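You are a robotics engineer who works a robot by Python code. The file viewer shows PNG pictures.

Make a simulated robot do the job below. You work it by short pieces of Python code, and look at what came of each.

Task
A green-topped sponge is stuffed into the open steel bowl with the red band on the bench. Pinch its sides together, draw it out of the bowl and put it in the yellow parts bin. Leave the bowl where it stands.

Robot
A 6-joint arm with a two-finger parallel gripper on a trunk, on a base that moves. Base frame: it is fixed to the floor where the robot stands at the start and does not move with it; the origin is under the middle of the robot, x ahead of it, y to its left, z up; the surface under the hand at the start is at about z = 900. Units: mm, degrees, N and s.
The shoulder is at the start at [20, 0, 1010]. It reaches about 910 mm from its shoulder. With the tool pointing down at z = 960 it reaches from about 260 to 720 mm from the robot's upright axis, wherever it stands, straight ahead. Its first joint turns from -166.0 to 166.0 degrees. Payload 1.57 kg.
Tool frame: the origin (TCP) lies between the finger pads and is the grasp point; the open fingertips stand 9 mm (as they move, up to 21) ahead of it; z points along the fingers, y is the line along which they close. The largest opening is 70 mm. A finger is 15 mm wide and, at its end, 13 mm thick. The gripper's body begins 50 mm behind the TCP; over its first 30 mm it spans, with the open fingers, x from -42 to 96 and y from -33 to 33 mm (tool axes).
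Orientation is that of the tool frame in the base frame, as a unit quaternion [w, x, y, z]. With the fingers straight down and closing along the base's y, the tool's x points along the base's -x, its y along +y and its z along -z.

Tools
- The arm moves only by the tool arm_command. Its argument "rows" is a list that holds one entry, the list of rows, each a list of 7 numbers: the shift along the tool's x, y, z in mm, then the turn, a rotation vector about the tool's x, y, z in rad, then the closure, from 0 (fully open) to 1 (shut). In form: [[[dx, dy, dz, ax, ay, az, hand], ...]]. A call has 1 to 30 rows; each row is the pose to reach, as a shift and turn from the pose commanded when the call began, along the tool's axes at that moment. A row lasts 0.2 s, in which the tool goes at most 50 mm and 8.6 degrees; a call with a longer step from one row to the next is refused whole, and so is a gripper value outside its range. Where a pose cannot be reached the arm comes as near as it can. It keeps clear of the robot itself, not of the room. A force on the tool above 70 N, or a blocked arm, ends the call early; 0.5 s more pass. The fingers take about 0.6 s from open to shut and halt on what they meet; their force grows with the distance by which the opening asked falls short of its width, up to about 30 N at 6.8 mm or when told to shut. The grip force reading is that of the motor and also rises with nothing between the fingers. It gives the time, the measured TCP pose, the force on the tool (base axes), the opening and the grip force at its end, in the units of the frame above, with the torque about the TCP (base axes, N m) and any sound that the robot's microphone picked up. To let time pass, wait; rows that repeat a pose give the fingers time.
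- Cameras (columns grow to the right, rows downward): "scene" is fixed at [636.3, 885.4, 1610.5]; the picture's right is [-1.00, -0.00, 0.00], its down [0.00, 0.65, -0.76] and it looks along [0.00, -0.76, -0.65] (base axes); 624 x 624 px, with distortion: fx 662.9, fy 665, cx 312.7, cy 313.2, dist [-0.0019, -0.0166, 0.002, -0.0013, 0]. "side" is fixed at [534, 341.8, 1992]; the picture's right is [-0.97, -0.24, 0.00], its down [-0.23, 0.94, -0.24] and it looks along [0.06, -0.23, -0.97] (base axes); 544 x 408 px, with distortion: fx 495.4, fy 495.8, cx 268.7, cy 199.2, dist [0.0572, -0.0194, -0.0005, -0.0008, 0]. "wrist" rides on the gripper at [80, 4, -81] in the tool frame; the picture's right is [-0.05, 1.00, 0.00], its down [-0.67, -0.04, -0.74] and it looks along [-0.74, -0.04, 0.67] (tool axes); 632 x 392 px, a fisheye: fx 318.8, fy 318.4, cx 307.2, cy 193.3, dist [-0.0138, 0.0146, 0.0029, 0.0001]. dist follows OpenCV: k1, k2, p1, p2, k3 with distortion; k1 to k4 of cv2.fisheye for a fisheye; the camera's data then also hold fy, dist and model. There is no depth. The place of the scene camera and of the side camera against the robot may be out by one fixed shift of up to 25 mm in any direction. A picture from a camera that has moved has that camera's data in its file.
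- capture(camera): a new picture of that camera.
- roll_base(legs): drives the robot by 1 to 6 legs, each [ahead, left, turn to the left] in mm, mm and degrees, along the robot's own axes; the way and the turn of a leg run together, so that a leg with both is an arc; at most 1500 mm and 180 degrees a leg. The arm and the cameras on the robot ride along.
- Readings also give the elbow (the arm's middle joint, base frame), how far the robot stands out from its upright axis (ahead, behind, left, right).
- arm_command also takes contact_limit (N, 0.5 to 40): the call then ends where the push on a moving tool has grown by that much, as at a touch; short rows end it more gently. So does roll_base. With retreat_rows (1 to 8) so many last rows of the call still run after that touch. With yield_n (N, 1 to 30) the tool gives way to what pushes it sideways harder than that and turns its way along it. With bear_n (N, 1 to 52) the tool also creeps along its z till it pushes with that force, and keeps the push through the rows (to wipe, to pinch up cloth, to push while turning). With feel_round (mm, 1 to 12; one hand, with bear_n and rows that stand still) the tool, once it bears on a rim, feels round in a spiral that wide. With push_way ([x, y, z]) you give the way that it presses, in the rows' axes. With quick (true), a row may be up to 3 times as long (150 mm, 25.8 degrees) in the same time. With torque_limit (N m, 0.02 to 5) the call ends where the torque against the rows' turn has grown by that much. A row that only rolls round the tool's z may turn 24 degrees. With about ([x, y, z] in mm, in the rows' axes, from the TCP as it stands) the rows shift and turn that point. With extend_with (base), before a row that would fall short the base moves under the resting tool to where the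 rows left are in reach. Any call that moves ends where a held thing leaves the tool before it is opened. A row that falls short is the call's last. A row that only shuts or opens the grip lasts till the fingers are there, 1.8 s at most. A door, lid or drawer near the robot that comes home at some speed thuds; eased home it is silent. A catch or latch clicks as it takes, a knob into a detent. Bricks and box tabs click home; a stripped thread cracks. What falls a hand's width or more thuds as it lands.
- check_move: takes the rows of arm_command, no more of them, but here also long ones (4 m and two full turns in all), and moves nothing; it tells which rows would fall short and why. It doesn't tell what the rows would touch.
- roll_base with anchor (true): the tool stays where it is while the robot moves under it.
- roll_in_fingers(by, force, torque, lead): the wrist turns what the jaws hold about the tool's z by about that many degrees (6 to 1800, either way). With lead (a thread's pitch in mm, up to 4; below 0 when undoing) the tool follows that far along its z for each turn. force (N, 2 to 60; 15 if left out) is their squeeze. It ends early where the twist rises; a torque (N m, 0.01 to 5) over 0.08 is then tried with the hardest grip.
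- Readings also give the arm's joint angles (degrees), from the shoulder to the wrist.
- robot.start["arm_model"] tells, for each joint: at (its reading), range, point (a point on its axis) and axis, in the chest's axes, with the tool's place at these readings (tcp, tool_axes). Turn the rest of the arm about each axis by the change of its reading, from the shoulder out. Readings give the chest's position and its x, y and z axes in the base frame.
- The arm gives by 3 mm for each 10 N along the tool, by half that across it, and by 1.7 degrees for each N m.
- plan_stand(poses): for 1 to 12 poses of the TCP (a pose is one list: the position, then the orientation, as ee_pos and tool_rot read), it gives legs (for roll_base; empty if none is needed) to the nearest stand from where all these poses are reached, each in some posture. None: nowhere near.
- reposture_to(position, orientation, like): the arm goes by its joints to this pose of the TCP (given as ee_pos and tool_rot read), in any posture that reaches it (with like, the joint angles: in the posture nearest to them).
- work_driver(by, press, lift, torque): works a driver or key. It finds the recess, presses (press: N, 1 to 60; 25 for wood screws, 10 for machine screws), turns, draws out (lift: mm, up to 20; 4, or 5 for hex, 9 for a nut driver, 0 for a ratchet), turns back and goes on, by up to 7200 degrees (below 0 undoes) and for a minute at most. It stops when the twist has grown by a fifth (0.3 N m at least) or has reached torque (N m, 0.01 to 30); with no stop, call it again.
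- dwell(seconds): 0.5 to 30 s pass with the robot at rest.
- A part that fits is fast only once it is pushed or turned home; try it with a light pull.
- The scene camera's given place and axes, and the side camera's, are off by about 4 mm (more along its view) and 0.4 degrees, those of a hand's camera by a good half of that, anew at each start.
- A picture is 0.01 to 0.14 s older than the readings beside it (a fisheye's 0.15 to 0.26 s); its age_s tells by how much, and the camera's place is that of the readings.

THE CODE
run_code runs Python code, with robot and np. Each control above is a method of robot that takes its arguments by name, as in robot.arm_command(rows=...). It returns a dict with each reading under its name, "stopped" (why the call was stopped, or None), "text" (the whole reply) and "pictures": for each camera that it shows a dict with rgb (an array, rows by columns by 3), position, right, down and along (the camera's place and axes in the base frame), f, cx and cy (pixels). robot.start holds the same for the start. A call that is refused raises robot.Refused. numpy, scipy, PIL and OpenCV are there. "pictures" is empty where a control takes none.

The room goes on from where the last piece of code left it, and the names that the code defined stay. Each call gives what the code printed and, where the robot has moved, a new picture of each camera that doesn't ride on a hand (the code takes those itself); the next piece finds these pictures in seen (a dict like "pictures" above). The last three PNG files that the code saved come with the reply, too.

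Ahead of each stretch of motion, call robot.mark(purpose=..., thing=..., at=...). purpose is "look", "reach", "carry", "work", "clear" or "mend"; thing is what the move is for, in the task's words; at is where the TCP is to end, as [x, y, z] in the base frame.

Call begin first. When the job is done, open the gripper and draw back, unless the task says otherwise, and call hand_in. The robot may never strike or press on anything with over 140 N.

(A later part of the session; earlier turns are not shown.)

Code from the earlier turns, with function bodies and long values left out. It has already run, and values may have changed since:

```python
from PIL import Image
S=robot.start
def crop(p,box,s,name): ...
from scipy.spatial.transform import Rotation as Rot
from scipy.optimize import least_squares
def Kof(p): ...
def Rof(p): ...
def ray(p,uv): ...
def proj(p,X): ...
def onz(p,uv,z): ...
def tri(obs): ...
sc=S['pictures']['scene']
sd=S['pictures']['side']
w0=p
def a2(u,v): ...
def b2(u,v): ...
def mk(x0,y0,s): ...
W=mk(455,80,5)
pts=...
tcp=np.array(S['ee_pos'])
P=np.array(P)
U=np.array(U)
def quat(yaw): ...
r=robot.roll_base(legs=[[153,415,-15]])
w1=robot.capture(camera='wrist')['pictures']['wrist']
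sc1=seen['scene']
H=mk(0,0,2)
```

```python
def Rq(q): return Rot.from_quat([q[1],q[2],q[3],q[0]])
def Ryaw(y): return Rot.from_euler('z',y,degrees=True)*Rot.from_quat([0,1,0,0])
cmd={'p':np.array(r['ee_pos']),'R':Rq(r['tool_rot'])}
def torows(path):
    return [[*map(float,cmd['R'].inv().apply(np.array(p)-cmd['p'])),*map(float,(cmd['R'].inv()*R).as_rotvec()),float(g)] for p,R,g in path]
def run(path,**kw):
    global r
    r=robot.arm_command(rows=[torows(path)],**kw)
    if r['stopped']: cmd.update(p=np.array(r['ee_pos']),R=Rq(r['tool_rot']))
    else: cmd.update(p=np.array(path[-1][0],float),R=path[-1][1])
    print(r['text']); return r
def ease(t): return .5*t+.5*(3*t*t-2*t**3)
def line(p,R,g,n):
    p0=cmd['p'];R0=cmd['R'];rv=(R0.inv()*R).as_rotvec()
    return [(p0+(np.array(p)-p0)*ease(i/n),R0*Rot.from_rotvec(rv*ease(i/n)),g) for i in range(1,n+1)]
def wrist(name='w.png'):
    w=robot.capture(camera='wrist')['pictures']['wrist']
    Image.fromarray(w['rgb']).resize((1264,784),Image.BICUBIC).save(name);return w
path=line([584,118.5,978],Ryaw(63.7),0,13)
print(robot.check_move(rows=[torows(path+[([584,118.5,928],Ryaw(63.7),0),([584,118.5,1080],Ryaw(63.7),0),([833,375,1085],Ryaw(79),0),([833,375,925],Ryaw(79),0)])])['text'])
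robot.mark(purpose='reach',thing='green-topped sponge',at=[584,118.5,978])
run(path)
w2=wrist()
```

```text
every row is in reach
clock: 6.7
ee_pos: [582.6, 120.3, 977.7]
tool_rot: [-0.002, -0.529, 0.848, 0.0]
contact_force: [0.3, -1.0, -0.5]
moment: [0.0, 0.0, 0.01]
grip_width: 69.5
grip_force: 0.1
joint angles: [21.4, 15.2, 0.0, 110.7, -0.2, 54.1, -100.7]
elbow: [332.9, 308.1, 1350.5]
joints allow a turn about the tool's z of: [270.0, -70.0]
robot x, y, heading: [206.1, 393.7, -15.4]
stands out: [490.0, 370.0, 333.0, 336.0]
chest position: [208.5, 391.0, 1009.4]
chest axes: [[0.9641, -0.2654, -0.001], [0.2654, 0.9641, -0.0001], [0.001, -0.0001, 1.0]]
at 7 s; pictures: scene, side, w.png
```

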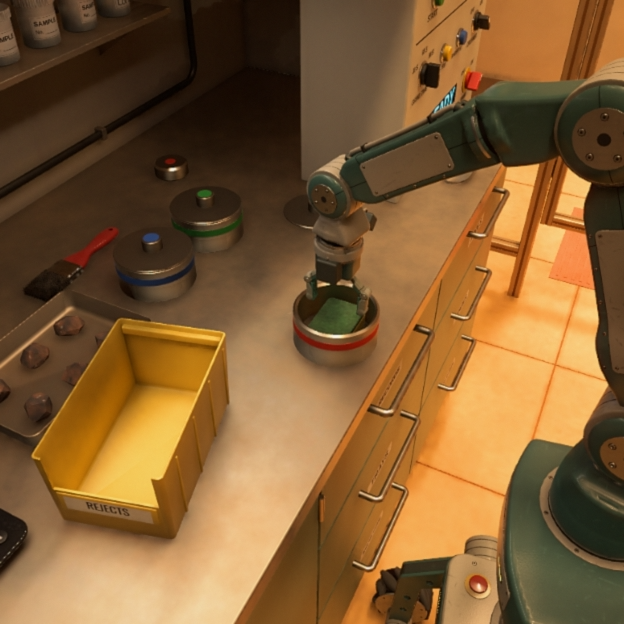

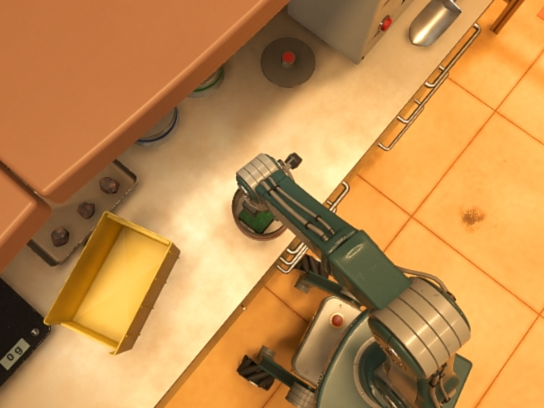

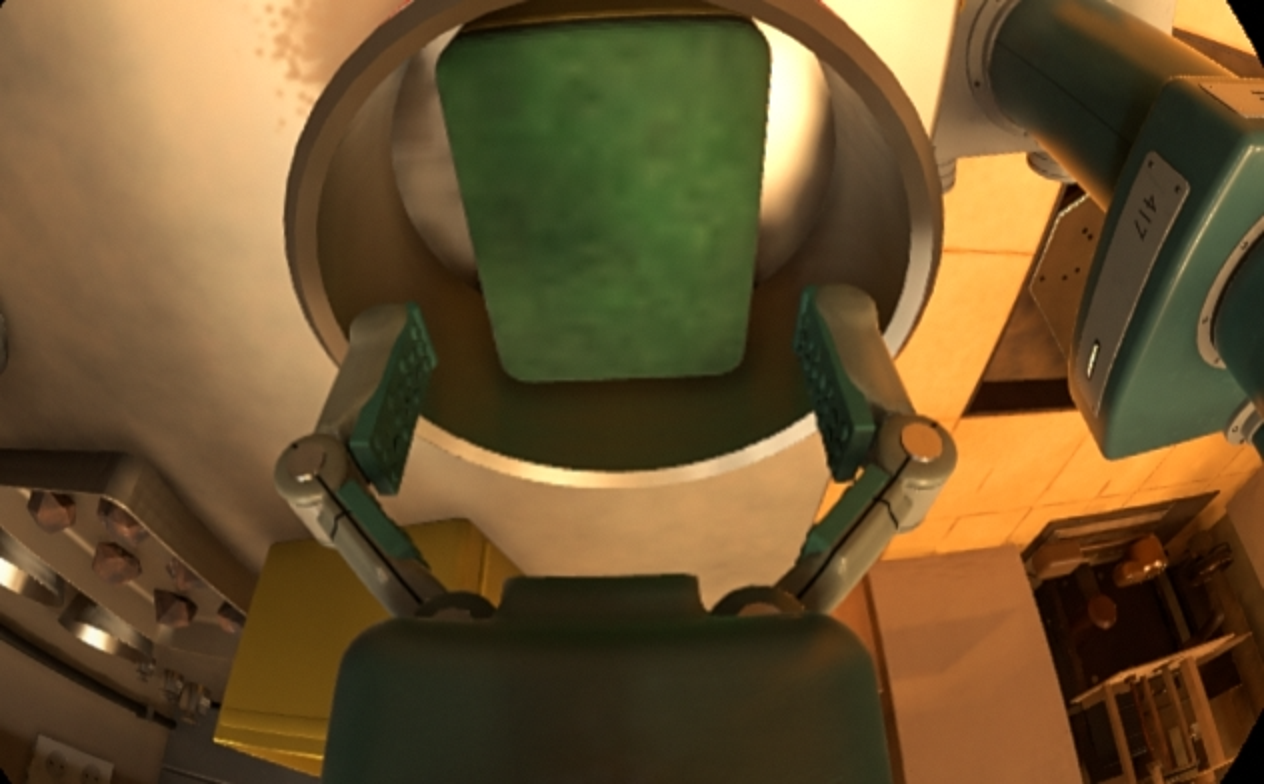

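```python
Rt=Rq(r['tool_rot']);pt=np.array(r['ee_pos'])
T=lambda X:Rt.inv().apply(X-pt).round(1)
for z in (936.5,):
    print('left',[T(onz(w2,H(*uv),z)) for uv in [(441,100),(462,200),(483,295),(498,355)]])
    print('right',[T(onz(w2,H(*uv),z)) for uv in [(770,80),(762,200),(753,290),(746,350)]])
    print('ends',[T(onz(w2,H(*uv),z)) for uv in [(500,30),(700,19),(540,382),(710,376)]])
def circ(p,uvs,z):
    X=np.array([onz(p,uv,z) for uv in uvs])[:,:2]
    o=least_squares(lambda c:np.linalg.norm(X-c[:2],axis=1)-c[2],[584,118,58]);return o.x.round(1),np.abs(o.fun).max().round(2)
W1=mk(275,0,8)
for z in (952,955,958,961):
    print(z,'rim out w2',circ(w2,[H(*u) for u in [(284,230),(320,96),(400,8),(944,230),(905,95),(610,488),(480,467),(750,464),(320,345),(915,335)]],z),'w1',circ(w1,[W1(*u) for u in [(88,380),(1038,370),(560,800),(200,640),(900,660),(960,130)]],z),
      'inner',circ(w2,[H(*u) for u in [(318,230),(910,230),(610,472),(345,125),(880,125)]],z))
for z in (903,906,909,912,915): print(z,'floor',circ(w2,[H(*u) for u in [(391,140),(408,215),(465,280),(833,130),(815,210),(770,275),(405,70)]],z))
# fingers in the tool frame, on the plane x=7.5
def onx(p,uv,x):
    o=Rt.inv().apply(p['position']-pt);d=Rt.inv().apply(ray(p,uv));return (o+d*(x-o[0])/d[0]).round(1)
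for uv in [(417,304),(805,288),(368,447),(855,430),(351,325),(874,302),(275,470),(957,450)]: print(uv,onx(w2,H(*uv),7.5))
for uv in [(438,360),(792,345)]: print(uv,onx(w2,H(*uv),-7.5))
```

```text
left [array([ 34.8, -32.7,  41.2]), array([ 10.2, -32.9,  41.2]), array([-17.6, -33.3,  41.1]), array([-38.9, -33.4,  41. ])]
right [array([35.3, 33.1, 41.4]), array([ 6.5, 33.5, 41.3]), array([-19.6,  33.7,  41.2]), array([-40.6,  33.8,  41.1])]
ends [array([ 48.2, -18.6,  41.3]), array([48. , 19. , 41.4]), array([-50.3, -23.4,  41. ]), array([-50.5,  24.5,  41.1])]
952 rim out w2 (array([586.4, 127.6,  73.8]), np.float64(0.52)) w1 (array([586.9, 119. ,  67.4]), np.float64(0.95)) inner (array([586.1, 127. ,  65.7]), np.float64(0.45))
955 rim out w2 (array([585.2, 125.4,  71.7]), np.float64(0.51)) w1 (array([585.6, 119. ,  66.8]), np.float64(0.94)) inner (array([584.8, 124.8,  63.8]), np.float64(0.44))
958 rim out w2 (array([584. , 123.2,  69.6]), np.float64(0.49)) w1 (array([584.4, 119. ,  66.2]), np.float64(0.93)) inner (array([583.6, 122.6,  62. ]), np.float64(0.42))
961 rim out w2 (array([582.7, 121. ,  67.5]), np.float64(0.48)) w1 (array([583.1, 119.1,  65.6]), np.float64(0.93)) inner (array([582.4, 120.5,  60.1]), np.float64(0.41))
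903 floor (array([583.6, 121.6,  60.8]), np.float64(0.67))
906 floor (array([582.8, 120.2,  59.6]), np.float64(0.65))
909 floor (array([582. , 118.8,  58.5]), np.float64(0.64))
912 floor (array([581.2, 117.4,  57.3]), np.float64(0.63))
915 floor (array([580.4, 116. ,  56.1]), np.float64(0.62))
(417, 304) [  7.5 -36.3   9. ]
(805, 288) [ 7.5 35.8  8.9]
(368, 447) [  7.5 -37.2 -24.4]
(855, 430) [  7.5  36.8 -24.1]
(351, 325) [  7.5 -48.8   4.3]
(874, 302) [ 7.5 48.3  4.8]
(275, 470) [  7.5 -53.  -28.9]
(957, 450) [  7.5  52.6 -29. ]
(438, 360) [ -7.5 -35.9   8.8]
(792, 345) [-7.5 35.5  9.2]
at 7 s; pictures: none, as the robot has not moved
```

```python
G=cmd['p']+cmd['R'].apply([-0.5,0.4,0]);G[2]=930.5
robot.mark(purpose='reach',thing='green-topped sponge',at=[float(x) for x in G])
run(line(G,cmd['R'],0,8),contact_limit=6)
w3=wrist()
```

```text
clock: 9.2
ee_pos: [582.9, 119.7, 932.2]
tool_rot: [-0.001, -0.529, 0.848, 0.001]
contact_force: [0.3, 0.0, -0.4]
moment: [-0.03, -0.01, 0.01]
grip_width: 69.5
grip_force: 0.0
joint angles: [21.4, 19.5, 0.0, 113.4, -0.2, 47.2, -100.6]
elbow: [352.6, 290.0, 1338.8]
joints allow a turn about the tool's z of: [270.0, -70.0]
robot x, y, heading: [206.1, 393.7, -15.4]
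stands out: [492.0, 370.0, 333.0, 336.0]
chest position: [208.5, 391.0, 1009.4]
chest axes: [[0.9641, -0.2654, -0.0011], [0.2654, 0.9641, -0.0001], [0.0011, -0.0002, 1.0]]
at 9 s; pictures: scene, side, w.png
```

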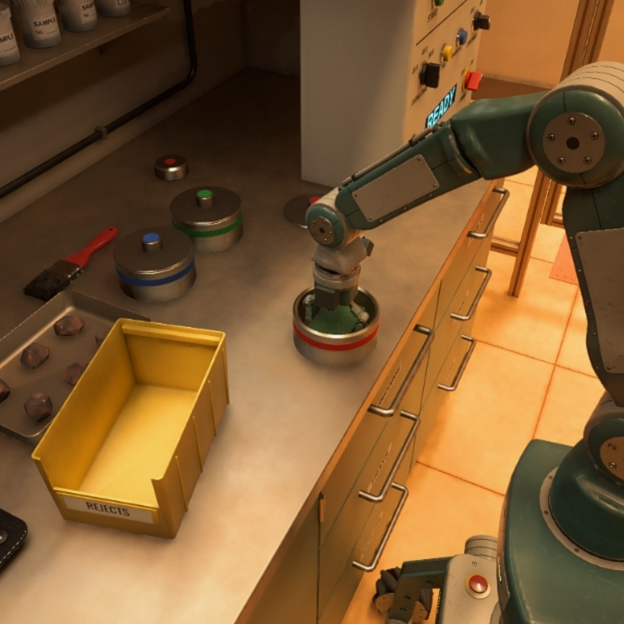

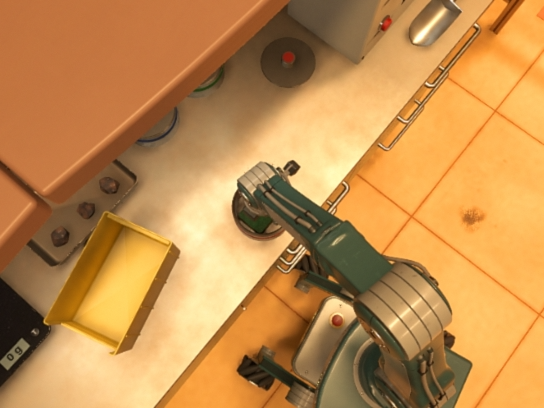

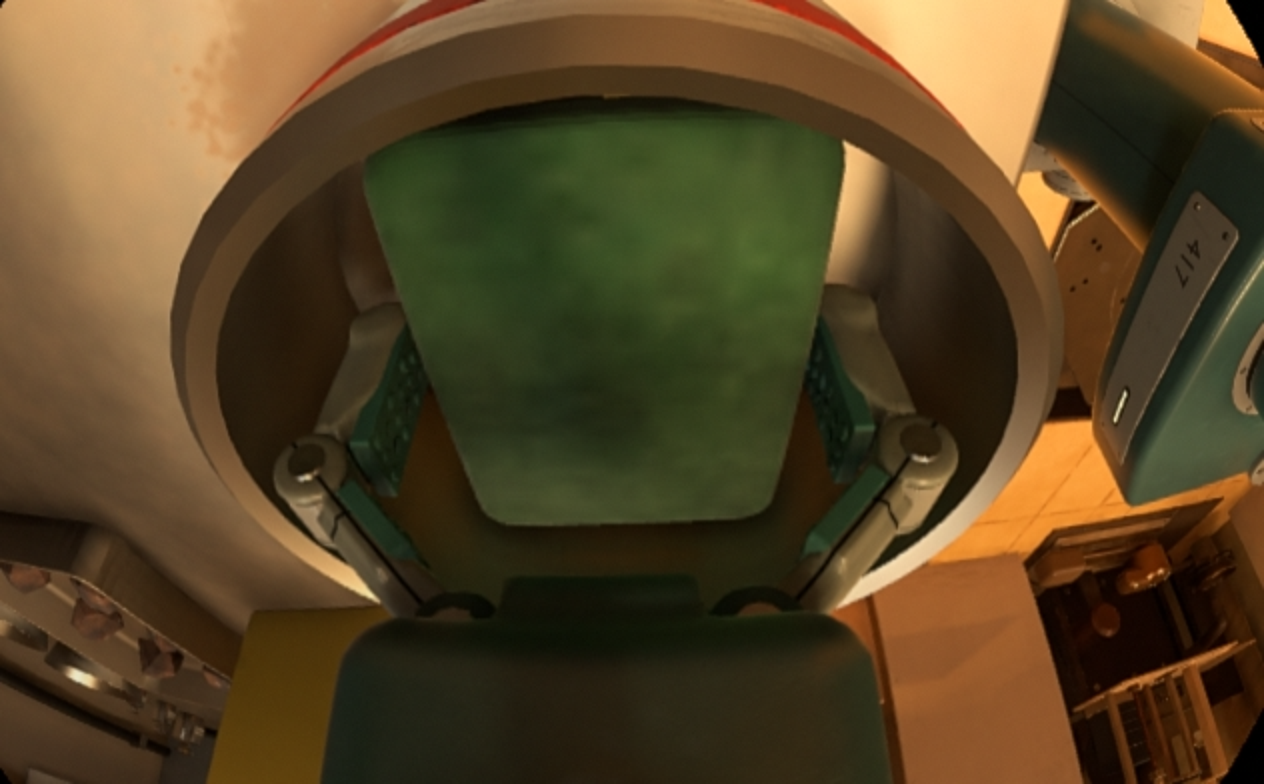

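```python
robot.mark(purpose='work',thing='green-topped sponge',at=[float(x) for x in G])
run([(G,cmd['R'],0.55)])
w4=wrist()
```

```text
clock: 10.5
ee_pos: [583.9, 119.0, 935.3]
tool_rot: [0.0, -0.528, 0.849, 0.0]
contact_force: [0.1, 0.4, 7.5]
mean force: [-0.1, -0.14, 6.07]
moment: [0.03, 0.02, -0.01]
grip_width: 33.5
grip_force: 10.4
joint angles: [21.5, 19.2, 0.0, 113.0, 0.2, 47.7, -101.0]
elbow: [348.4, 292.6, 1339.8]
joints allow a turn about the tool's z of: [270.0, -70.0]
robot x, y, heading: [206.1, 393.7, -15.4]
stands out: [492.0, 370.0, 333.0, 336.0]
chest position: [208.3, 391.1, 1009.4]
chest axes: [[0.9641, -0.2654, -0.0008], [0.2654, 0.9641, -0.0002], [0.0008, 0.0, 1.0]]
at 10 s; pictures: scene, side, w.png
```

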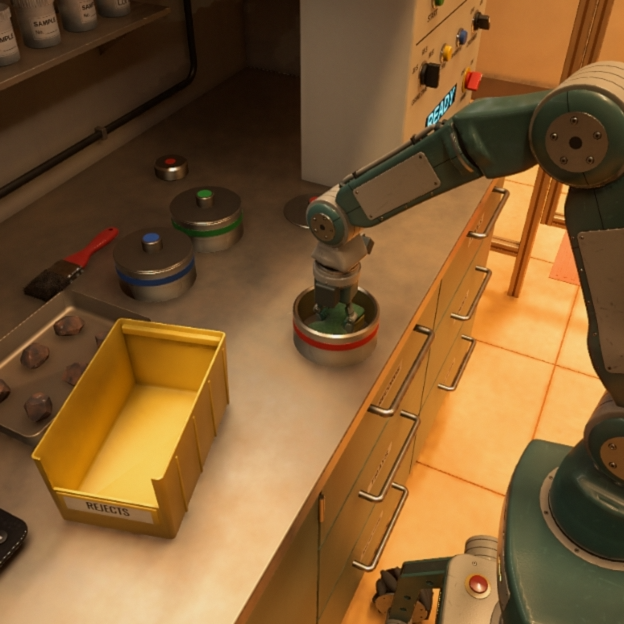

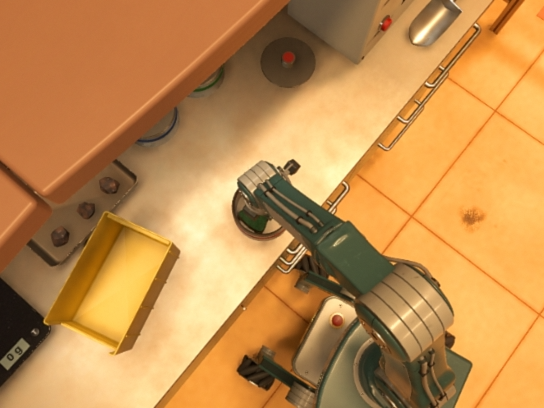

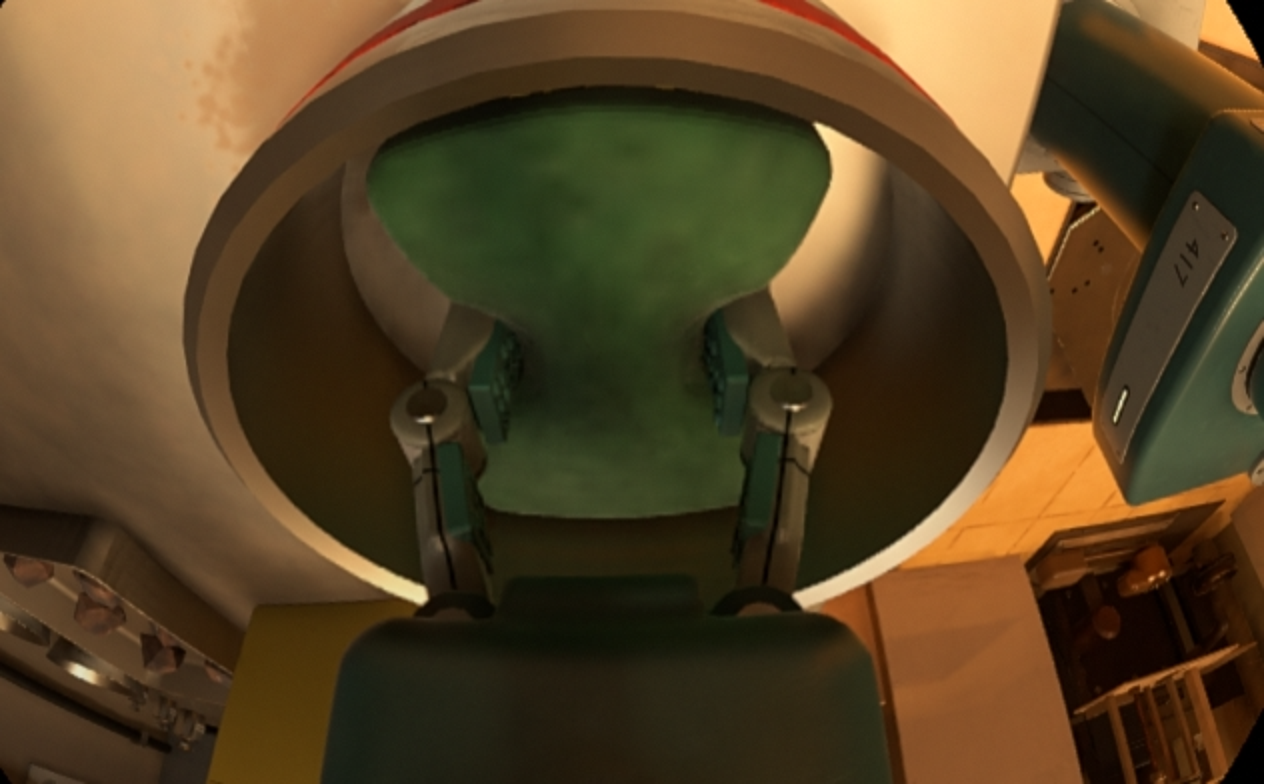

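```python
robot.mark(purpose='work',thing='green-topped sponge',at=[float(G[0]),float(G[1]),955])
run(line([G[0],G[1],955],cmd['R'],0.55,5))
w5=wrist()
s=robot.capture(camera='scene')['pictures']['scene']
im=np.hstack([sc['rgb'][265:385,280:400],s['rgb'][265:385,280:400]])
Image.fromarray(im).resize((1200,600),Image.BICUBIC).save('a.png')
```

```text
clock: 11.8
ee_pos: [582.8, 118.5, 957.6]
tool_rot: [0.001, -0.528, 0.849, 0.001]
contact_force: [-0.5, -0.2, 0.5]
moment: [0.01, -0.01, -0.02]
grip_width: 32.6
grip_force: 7.5
joint angles: [21.6, 17.1, 0.0, 111.9, 0.2, 51.0, -101.0]
elbow: [341.5, 298.5, 1344.0]
joints allow a turn about the tool's z of: [270.0, -70.0]
robot x, y, heading: [206.1, 393.7, -15.4]
stands out: [491.0, 370.0, 333.0, 336.0]
chest position: [208.5, 391.0, 1009.4]
chest axes: [[0.9641, -0.2654, -0.0011], [0.2654, 0.9641, -0.0001], [0.0011, -0.0002, 1.0]]
at 12 s; pictures: scene, side, w.png, a.png
```

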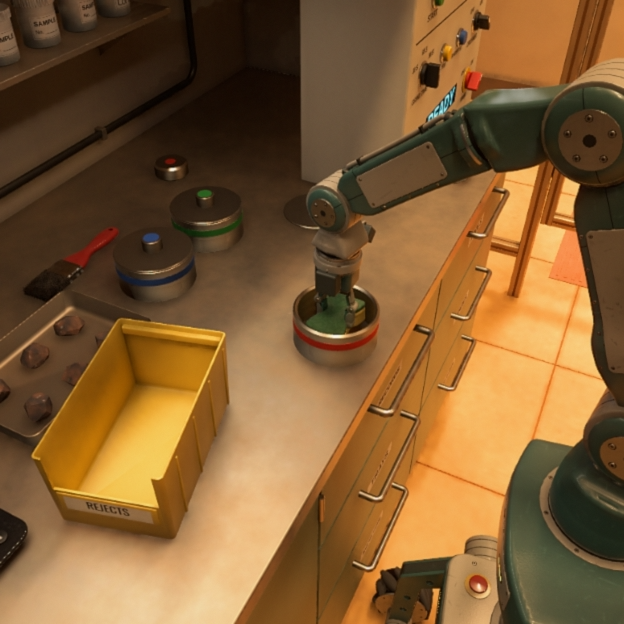

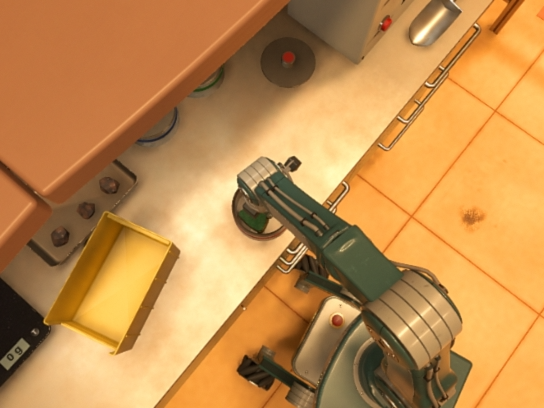

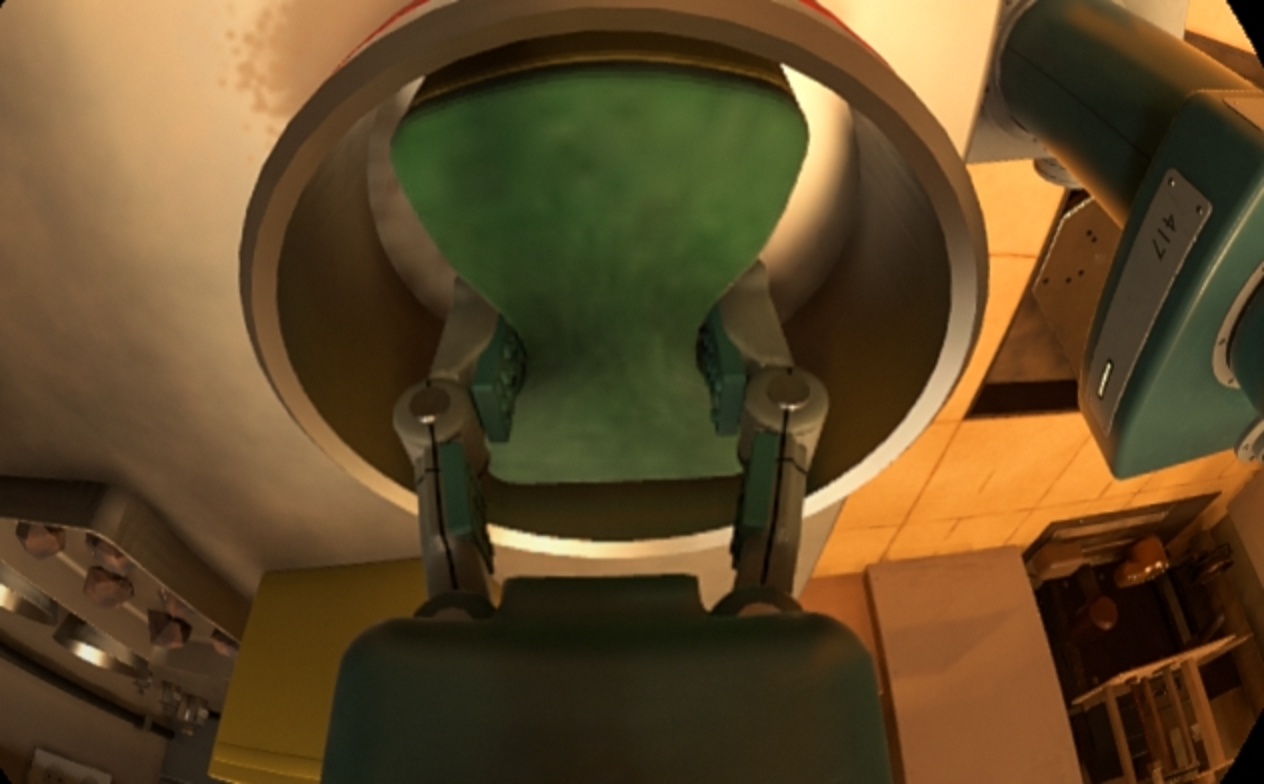

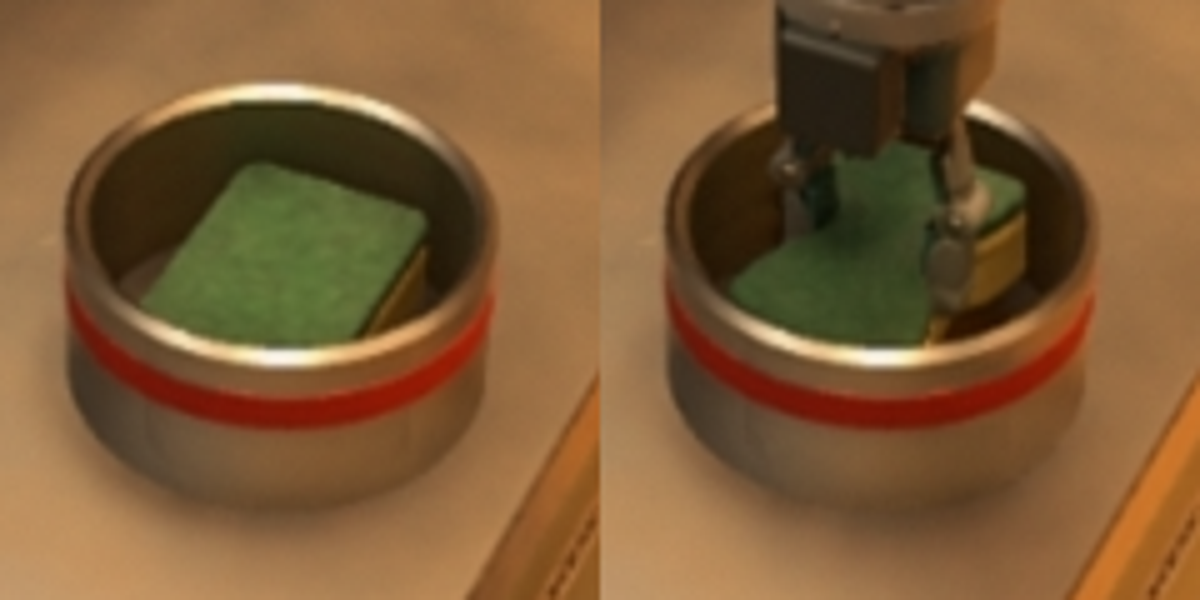

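```python
from scipy.interpolate import PchipInterpolator
p0=cmd['p'].copy();D=np.array([833,378,1080.]);d=(D-p0)[:2];L=np.linalg.norm(d);d/=L
sz=np.array([[0,955],[0,985],[0,1010],[15,1050],[60,1080],[130,1088],[L-60,1088],[L,1080]])
u=np.r_[0,np.cumsum(np.linalg.norm(np.diff(sz,axis=0),axis=1))];f=PchipInterpolator(u,sz)
n=17;path=[]
for i in range(1,n+1):
    t=i/n;s_,z=f(u[-1]*(.25*t+.75*(3*t*t-2*t**3)))
    path.append((np.r_[p0[:2]+d*s_,z],Ryaw(63.7+(79.3-63.7)*s_/L),0.55))
print(np.array([p for p,_,_ in path]).round())
robot.mark(purpose='carry',thing='green-topped sponge',at=[833,378,1080])
run(path)
w6=wrist()
```

```text
[[ 584.  119.  965.]
 [ 584.  119.  981.]
 [ 584.  119. 1003.]
 [ 587.  122. 1029.]
 [ 597.  132. 1054.]
 [ 616.  152. 1075.]
 [ 638.  176. 1084.]
 [ 664.  202. 1088.]
 [ 689.  229. 1088.]
 [ 714.  255. 1088.]
 [ 739.  280. 1088.]
 [ 761.  304. 1088.]
 [ 782.  325. 1088.]
 [ 800.  344. 1087.]
 [ 815.  359. 1085.]
 [ 826.  371. 1082.]
 [ 833.  378. 1080.]]
clock: 16.3
ee_pos: [832.5, 378.2, 1082.0]
tool_rot: [0.001, -0.64, 0.769, 0.001]
contact_force: [-0.4, 0.9, -0.2]
moment: [0.0, -0.02, 0.0]
grip_width: 32.6
grip_force: 7.6
joint angles: [-14.5, 35.9, 0.0, 61.1, 0.1, 82.9, -80.3]
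elbow: [470.0, 381.9, 1280.0]
joints allow a turn about the tool's z of: [250.0, -90.0]
robot x, y, heading: [206.1, 393.6, -15.4]
stands out: [653.0, 371.0, 333.0, 336.0]
chest position: [209.2, 392.3, 1010.2]
chest axes: [[0.9641, -0.2654, -0.0016], [0.2654, 0.9641, -0.0013], [0.0019, 0.0008, 1.0]]
at 16 s; pictures: scene, side, w.png
```

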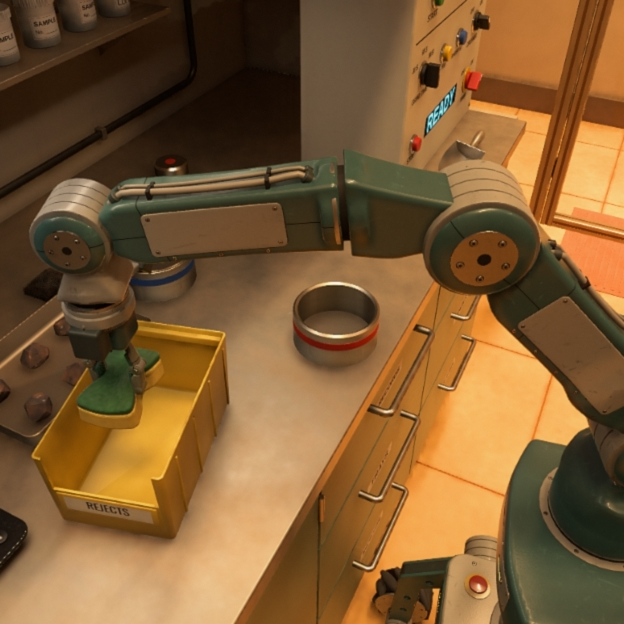

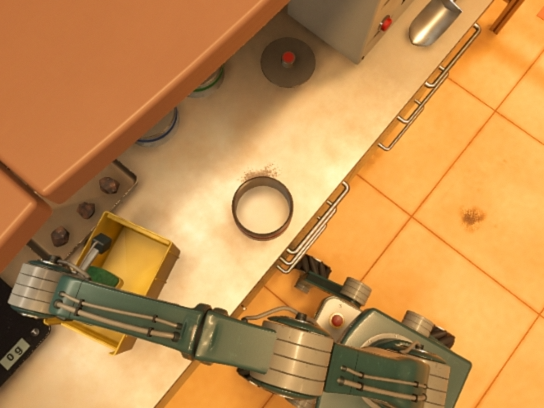

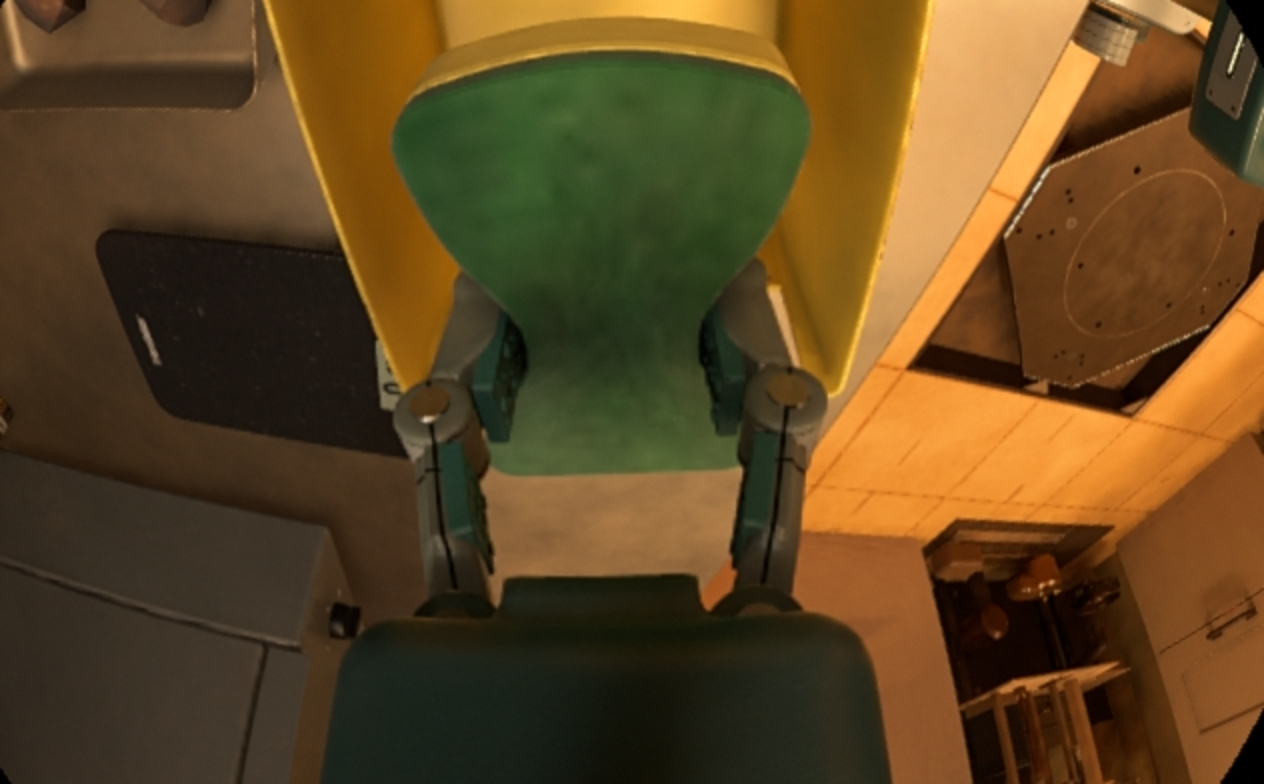

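```python
Rt=Rq(r['tool_rot']);pt=np.array(r['ee_pos'])
for uv in [(268,10),(330,215),(398,380),(931,10),(892,220),(842,392)]: print(T(onz(w6,H(*uv),1023)))
for X in [(734,245,1023),(779,476.5,1023),(920,453,1023),(877,220,1023)]: print('corner',T(np.array(X)))
crop(seen['scene'],(30,240,230,460),4,'a.png')
for X in [(-50,0,5),(-50,0,35)]: print((proj(sc,pt+Rt.apply(X)-[-20,6,-2])[0]-[30,240])*4)
```

```text
[ 58.  -73.8  58.8]
[ -1.3 -75.2  59. ]
[-68.1 -74.6  59.2]
[48.3 76.1 58.9]
[-11.1  77.   59.1]
[-82.   76.4  59.3]
corner [149.   72.7  58.6]
corner [-86.8  70.4  59.3]
corner [-89.3 -72.5  59.2]
corner [147.7 -72.5  58.6]
[274.15199449 680.07397524]
[297.27632957 754.34206951]
at 16 s; pictures: a.png
```

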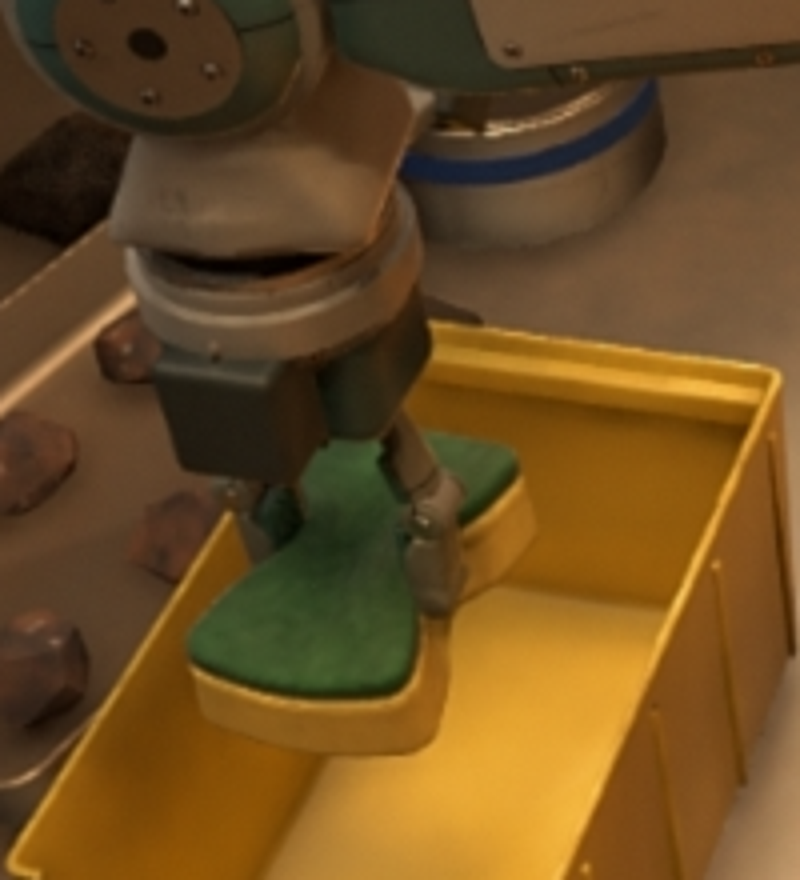

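```python
robot.mark(purpose='carry',thing='green-topped sponge',at=[832.5,377,935])
run(line([832.5,377,935],cmd['R'],0.55,8))
w7=wrist()
s=robot.capture(camera='scene')['pictures']['scene'];crop(s,(20,300,250,550),4,'a.png')
```

```text
clock: 18.3
ee_pos: [832.0, 377.0, 938.4]
tool_rot: [0.001, -0.64, 0.769, 0.001]
contact_force: [0.3, 0.6, 2.1]
moment: [0.02, 0.03, 0.0]
grip_width: 32.6
grip_force: 7.8
joint angles: [-14.3, 41.0, 0.0, 75.8, 0.2, 63.2, -80.6]
elbow: [496.4, 379.6, 1259.8]
joints allow a turn about the tool's z of: [250.0, -90.0]
robot x, y, heading: [206.1, 393.6, -15.4]
stands out: [656.0, 371.0, 333.0, 336.0]
chest position: [209.2, 392.3, 1010.2]
chest axes: [[0.9641, -0.2654, -0.0015], [0.2654, 0.9641, -0.0013], [0.0018, 0.0008, 1.0]]
at 18 s; pictures: scene, side, w.png, a.png
```

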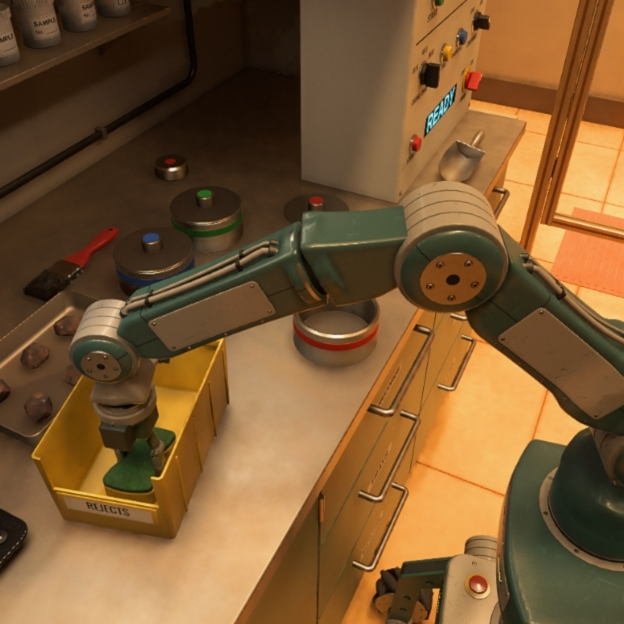

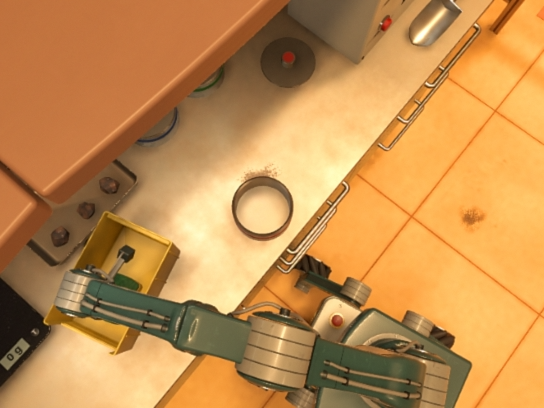

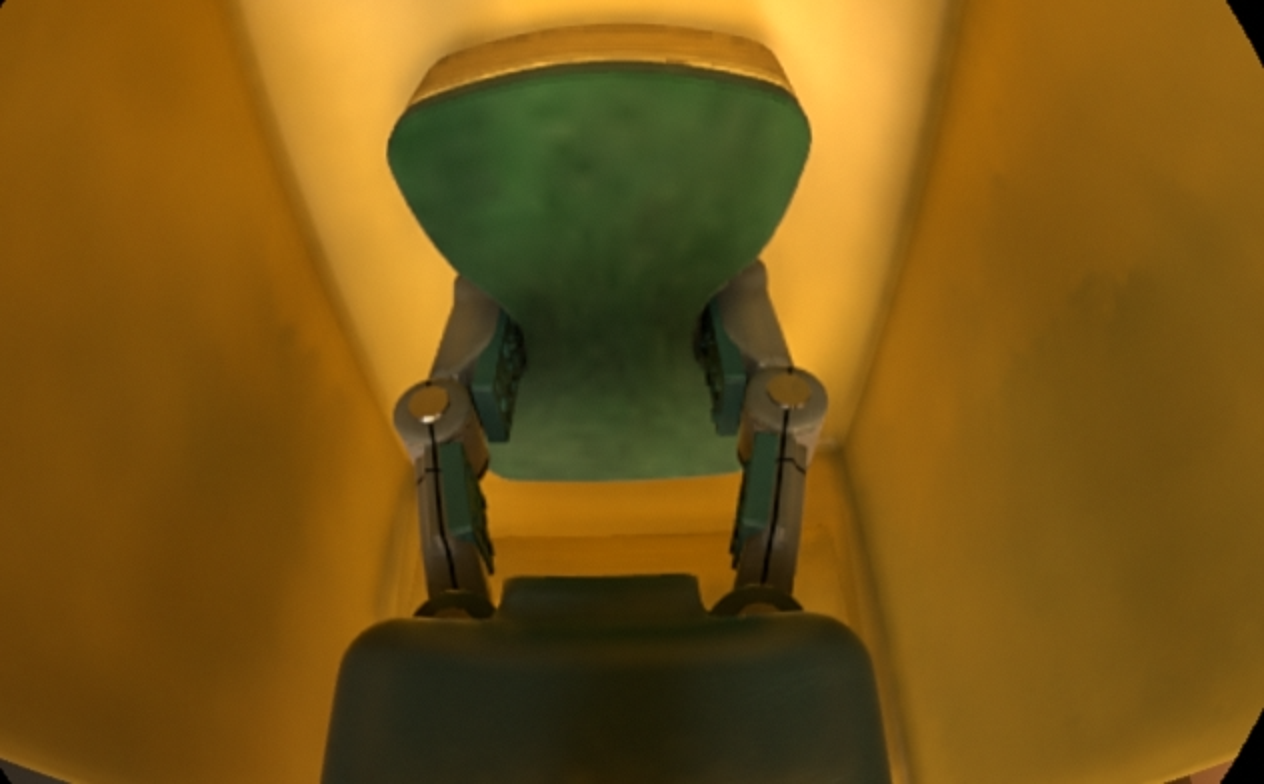

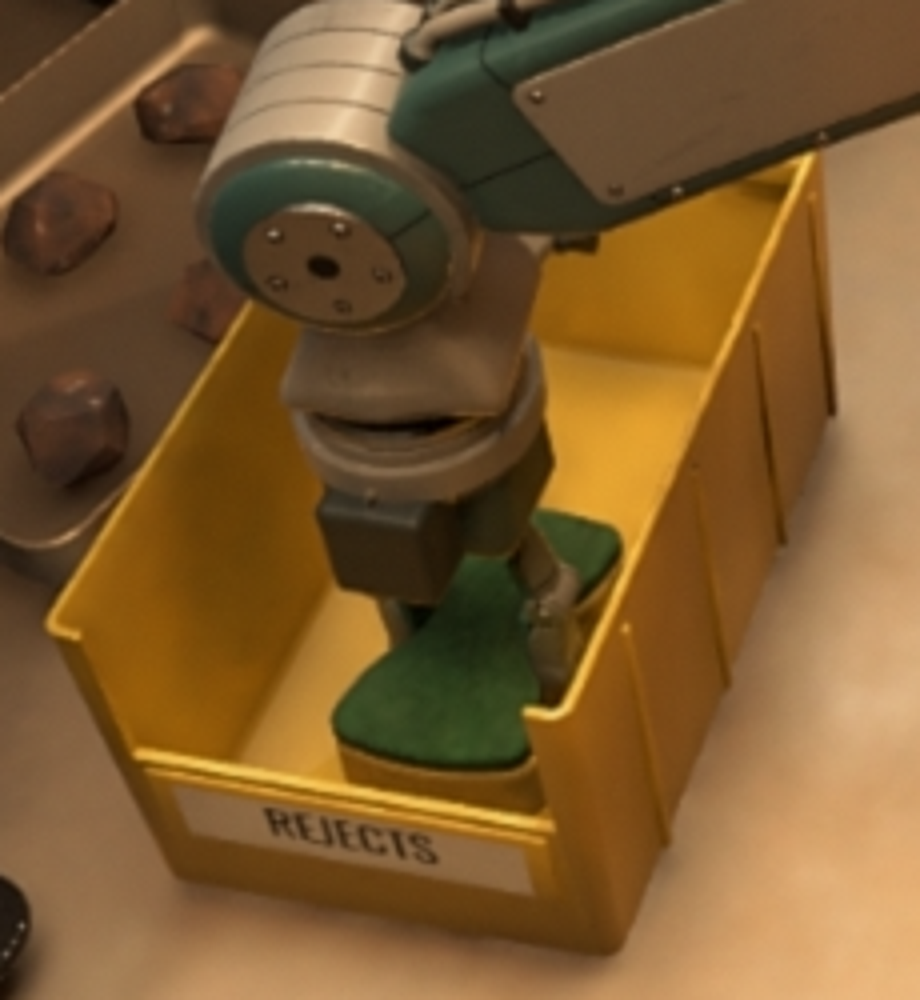

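```python
robot.mark(purpose='clear',thing='green-topped sponge',at=[790,377,1125])
run([(cmd['p'].copy(),cmd['R'],0)])
w8=wrist('b.png')
R_=cmd['R']
run([([x,377,z],R_,0) for x,z in [(832.5,943),(832.5,959),(832.5,983),(832.5,1013),(832.5,1045),(830,1074),(819,1100),(802,1118),(790,1125)]])
w9=wrist()
s=robot.capture(camera='scene')['pictures']['scene']
im=np.hstack([sc['rgb'][260:560,20:400],s['rgb'][260:560,20:400]])
Image.fromarray(im).resize((1520,600),Image.BICUBIC).save('a.png')
```

```text
clock: 19.1
ee_pos: [830.8, 374.5, 936.8]
tool_rot: [0.0, -0.64, 0.769, 0.001]
contact_force: [0.7, 0.1, -0.2]
mean force: [0.01, 0.1, 0.77]
moment: [-0.01, 0.01, 0.01]
grip_width: 69.9
grip_force: 0.1
joint angles: [-14.3, 41.0, 0.0, 75.9, 0.1, 63.1, -80.6]
elbow: [493.2, 380.8, 1257.9]
joints allow a turn about the tool's z of: [250.0, -90.0]
robot x, y, heading: [206.1, 393.7, -15.4]
stands out: [659.0, 370.0, 333.0, 336.0]
chest position: [209.2, 392.3, 1010.2]
chest axes: [[0.9641, -0.2654, -0.0016], [0.2654, 0.9641, -0.0013], [0.0019, 0.0008, 1.0]]
clock: 21.3
ee_pos: [788.3, 375.7, 1125.6]
tool_rot: [0.001, -0.64, 0.769, 0.001]
contact_force: [0.0, 0.3, 0.2]
moment: [0.03, 0.01, -0.02]
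grip_width: 69.9
grip_force: 0.0
joint angles: [-14.3, 27.3, 0.0, 68.0, 0.1, 84.5, -80.6]
elbow: [426.5, 380.9, 1313.8]
joints allow a turn about the tool's z of: [250.0, -90.0]
robot x, y, heading: [206.1, 393.6, -15.4]
stands out: [618.0, 371.0, 333.0, 336.0]
chest position: [209.0, 392.2, 1010.2]
chest axes: [[0.9641, -0.2654, -0.0014], [0.2654, 0.9641, -0.0012], [0.0017, 0.0008, 1.0]]
at 21 s; pictures: scene, side, b.png, w.png, a.png
```

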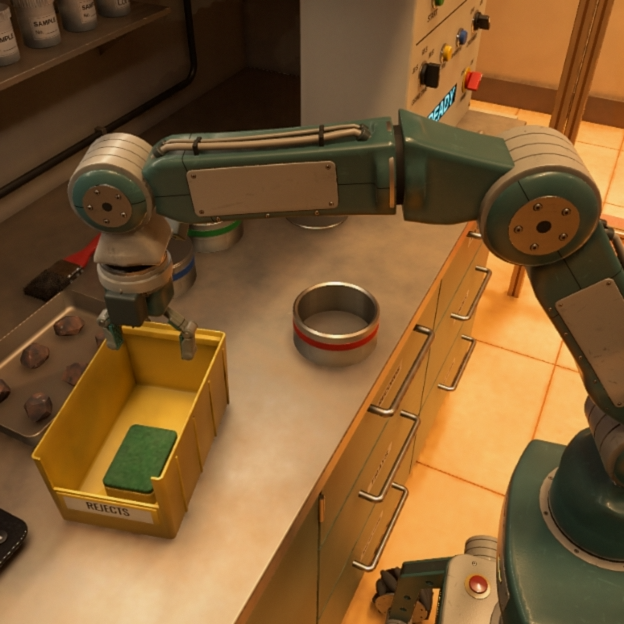

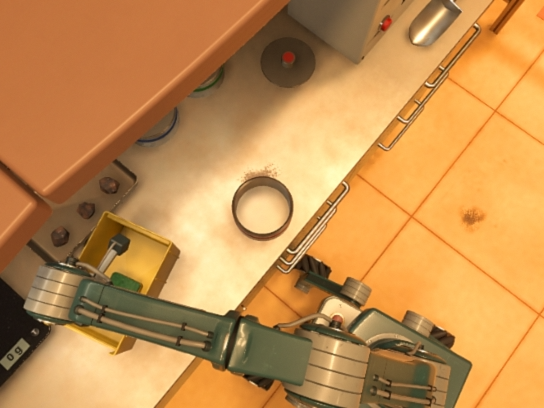

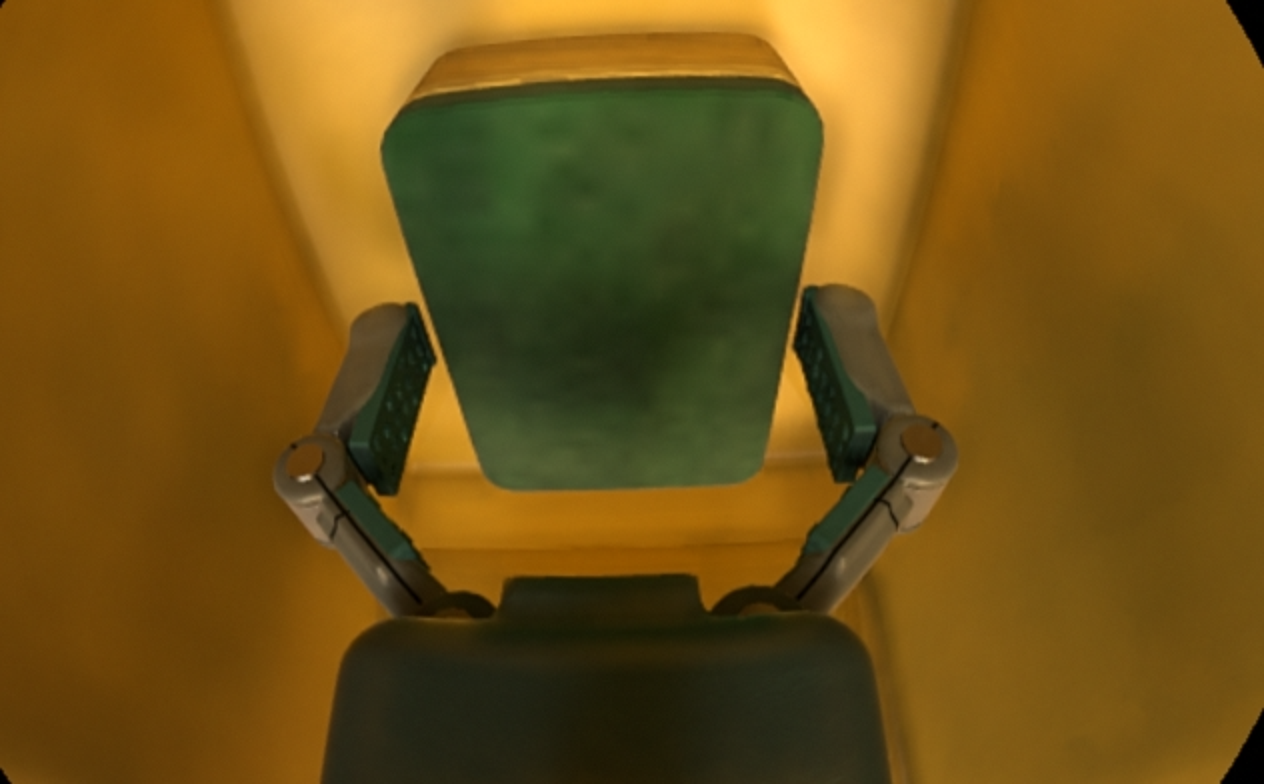

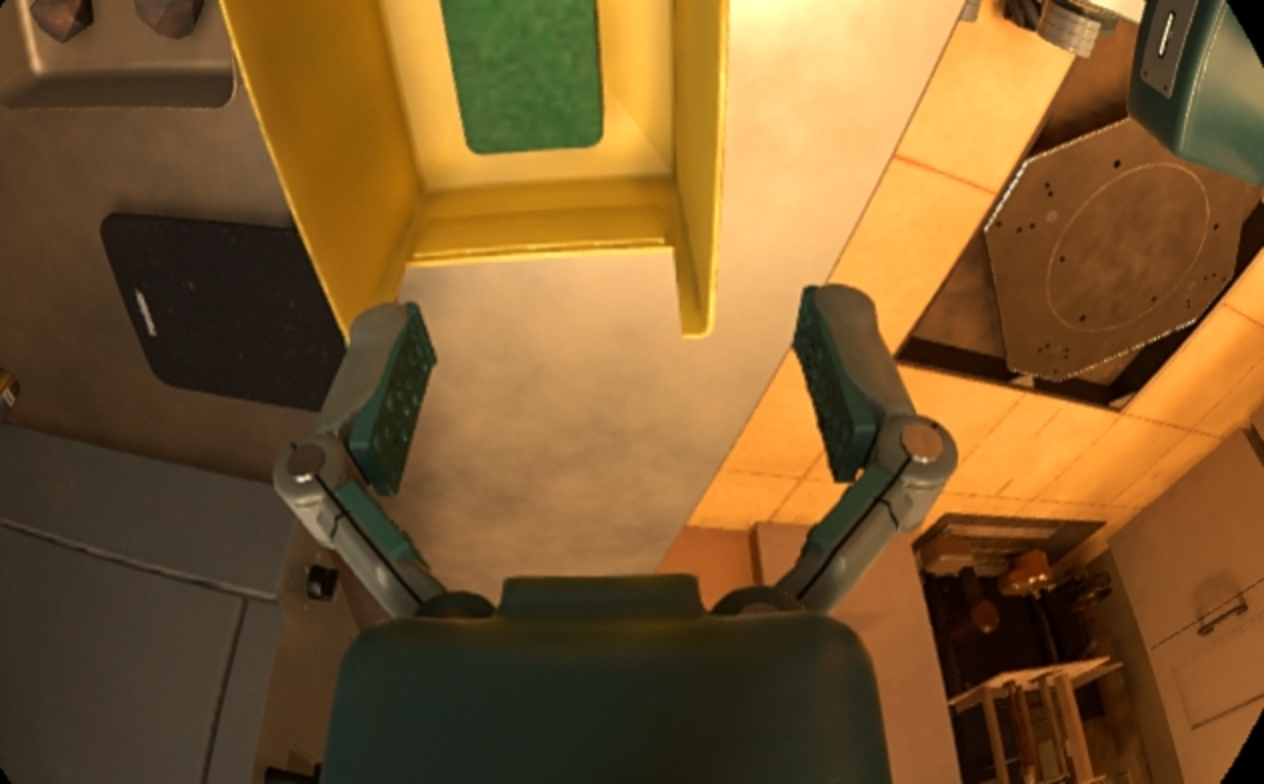

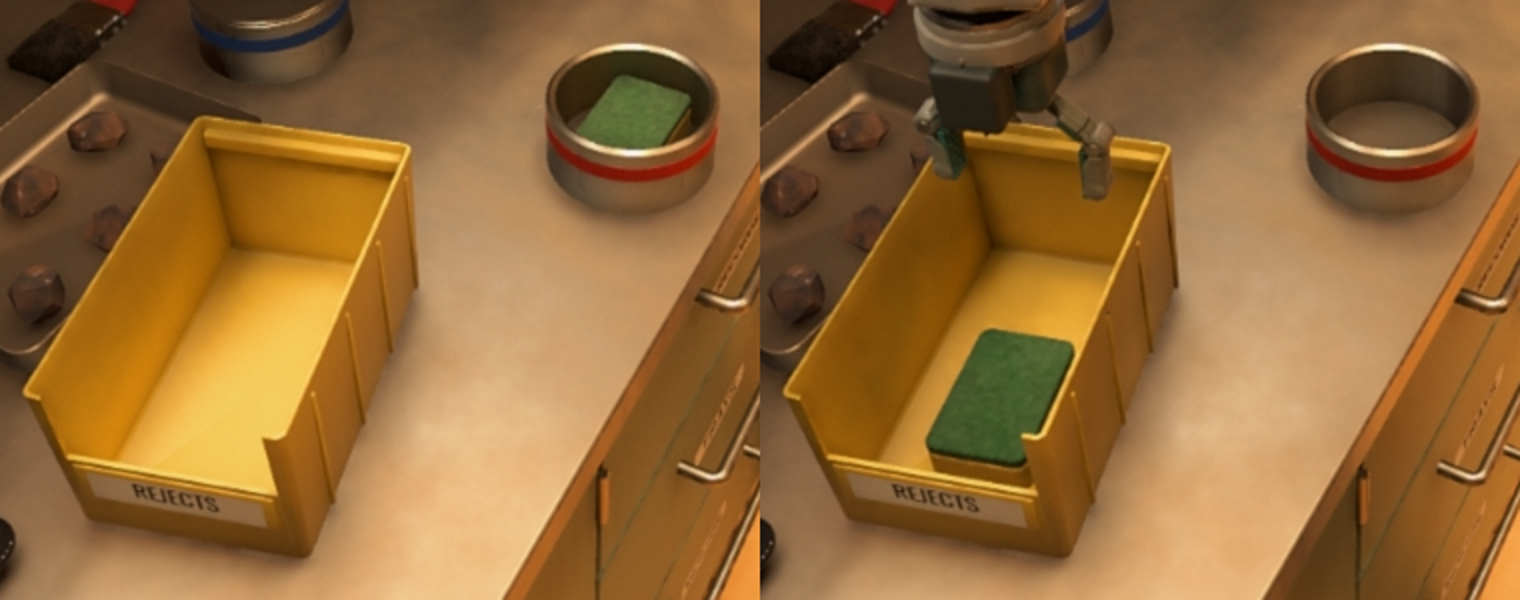

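Request:
hand_in()

```text
Handed in.
```

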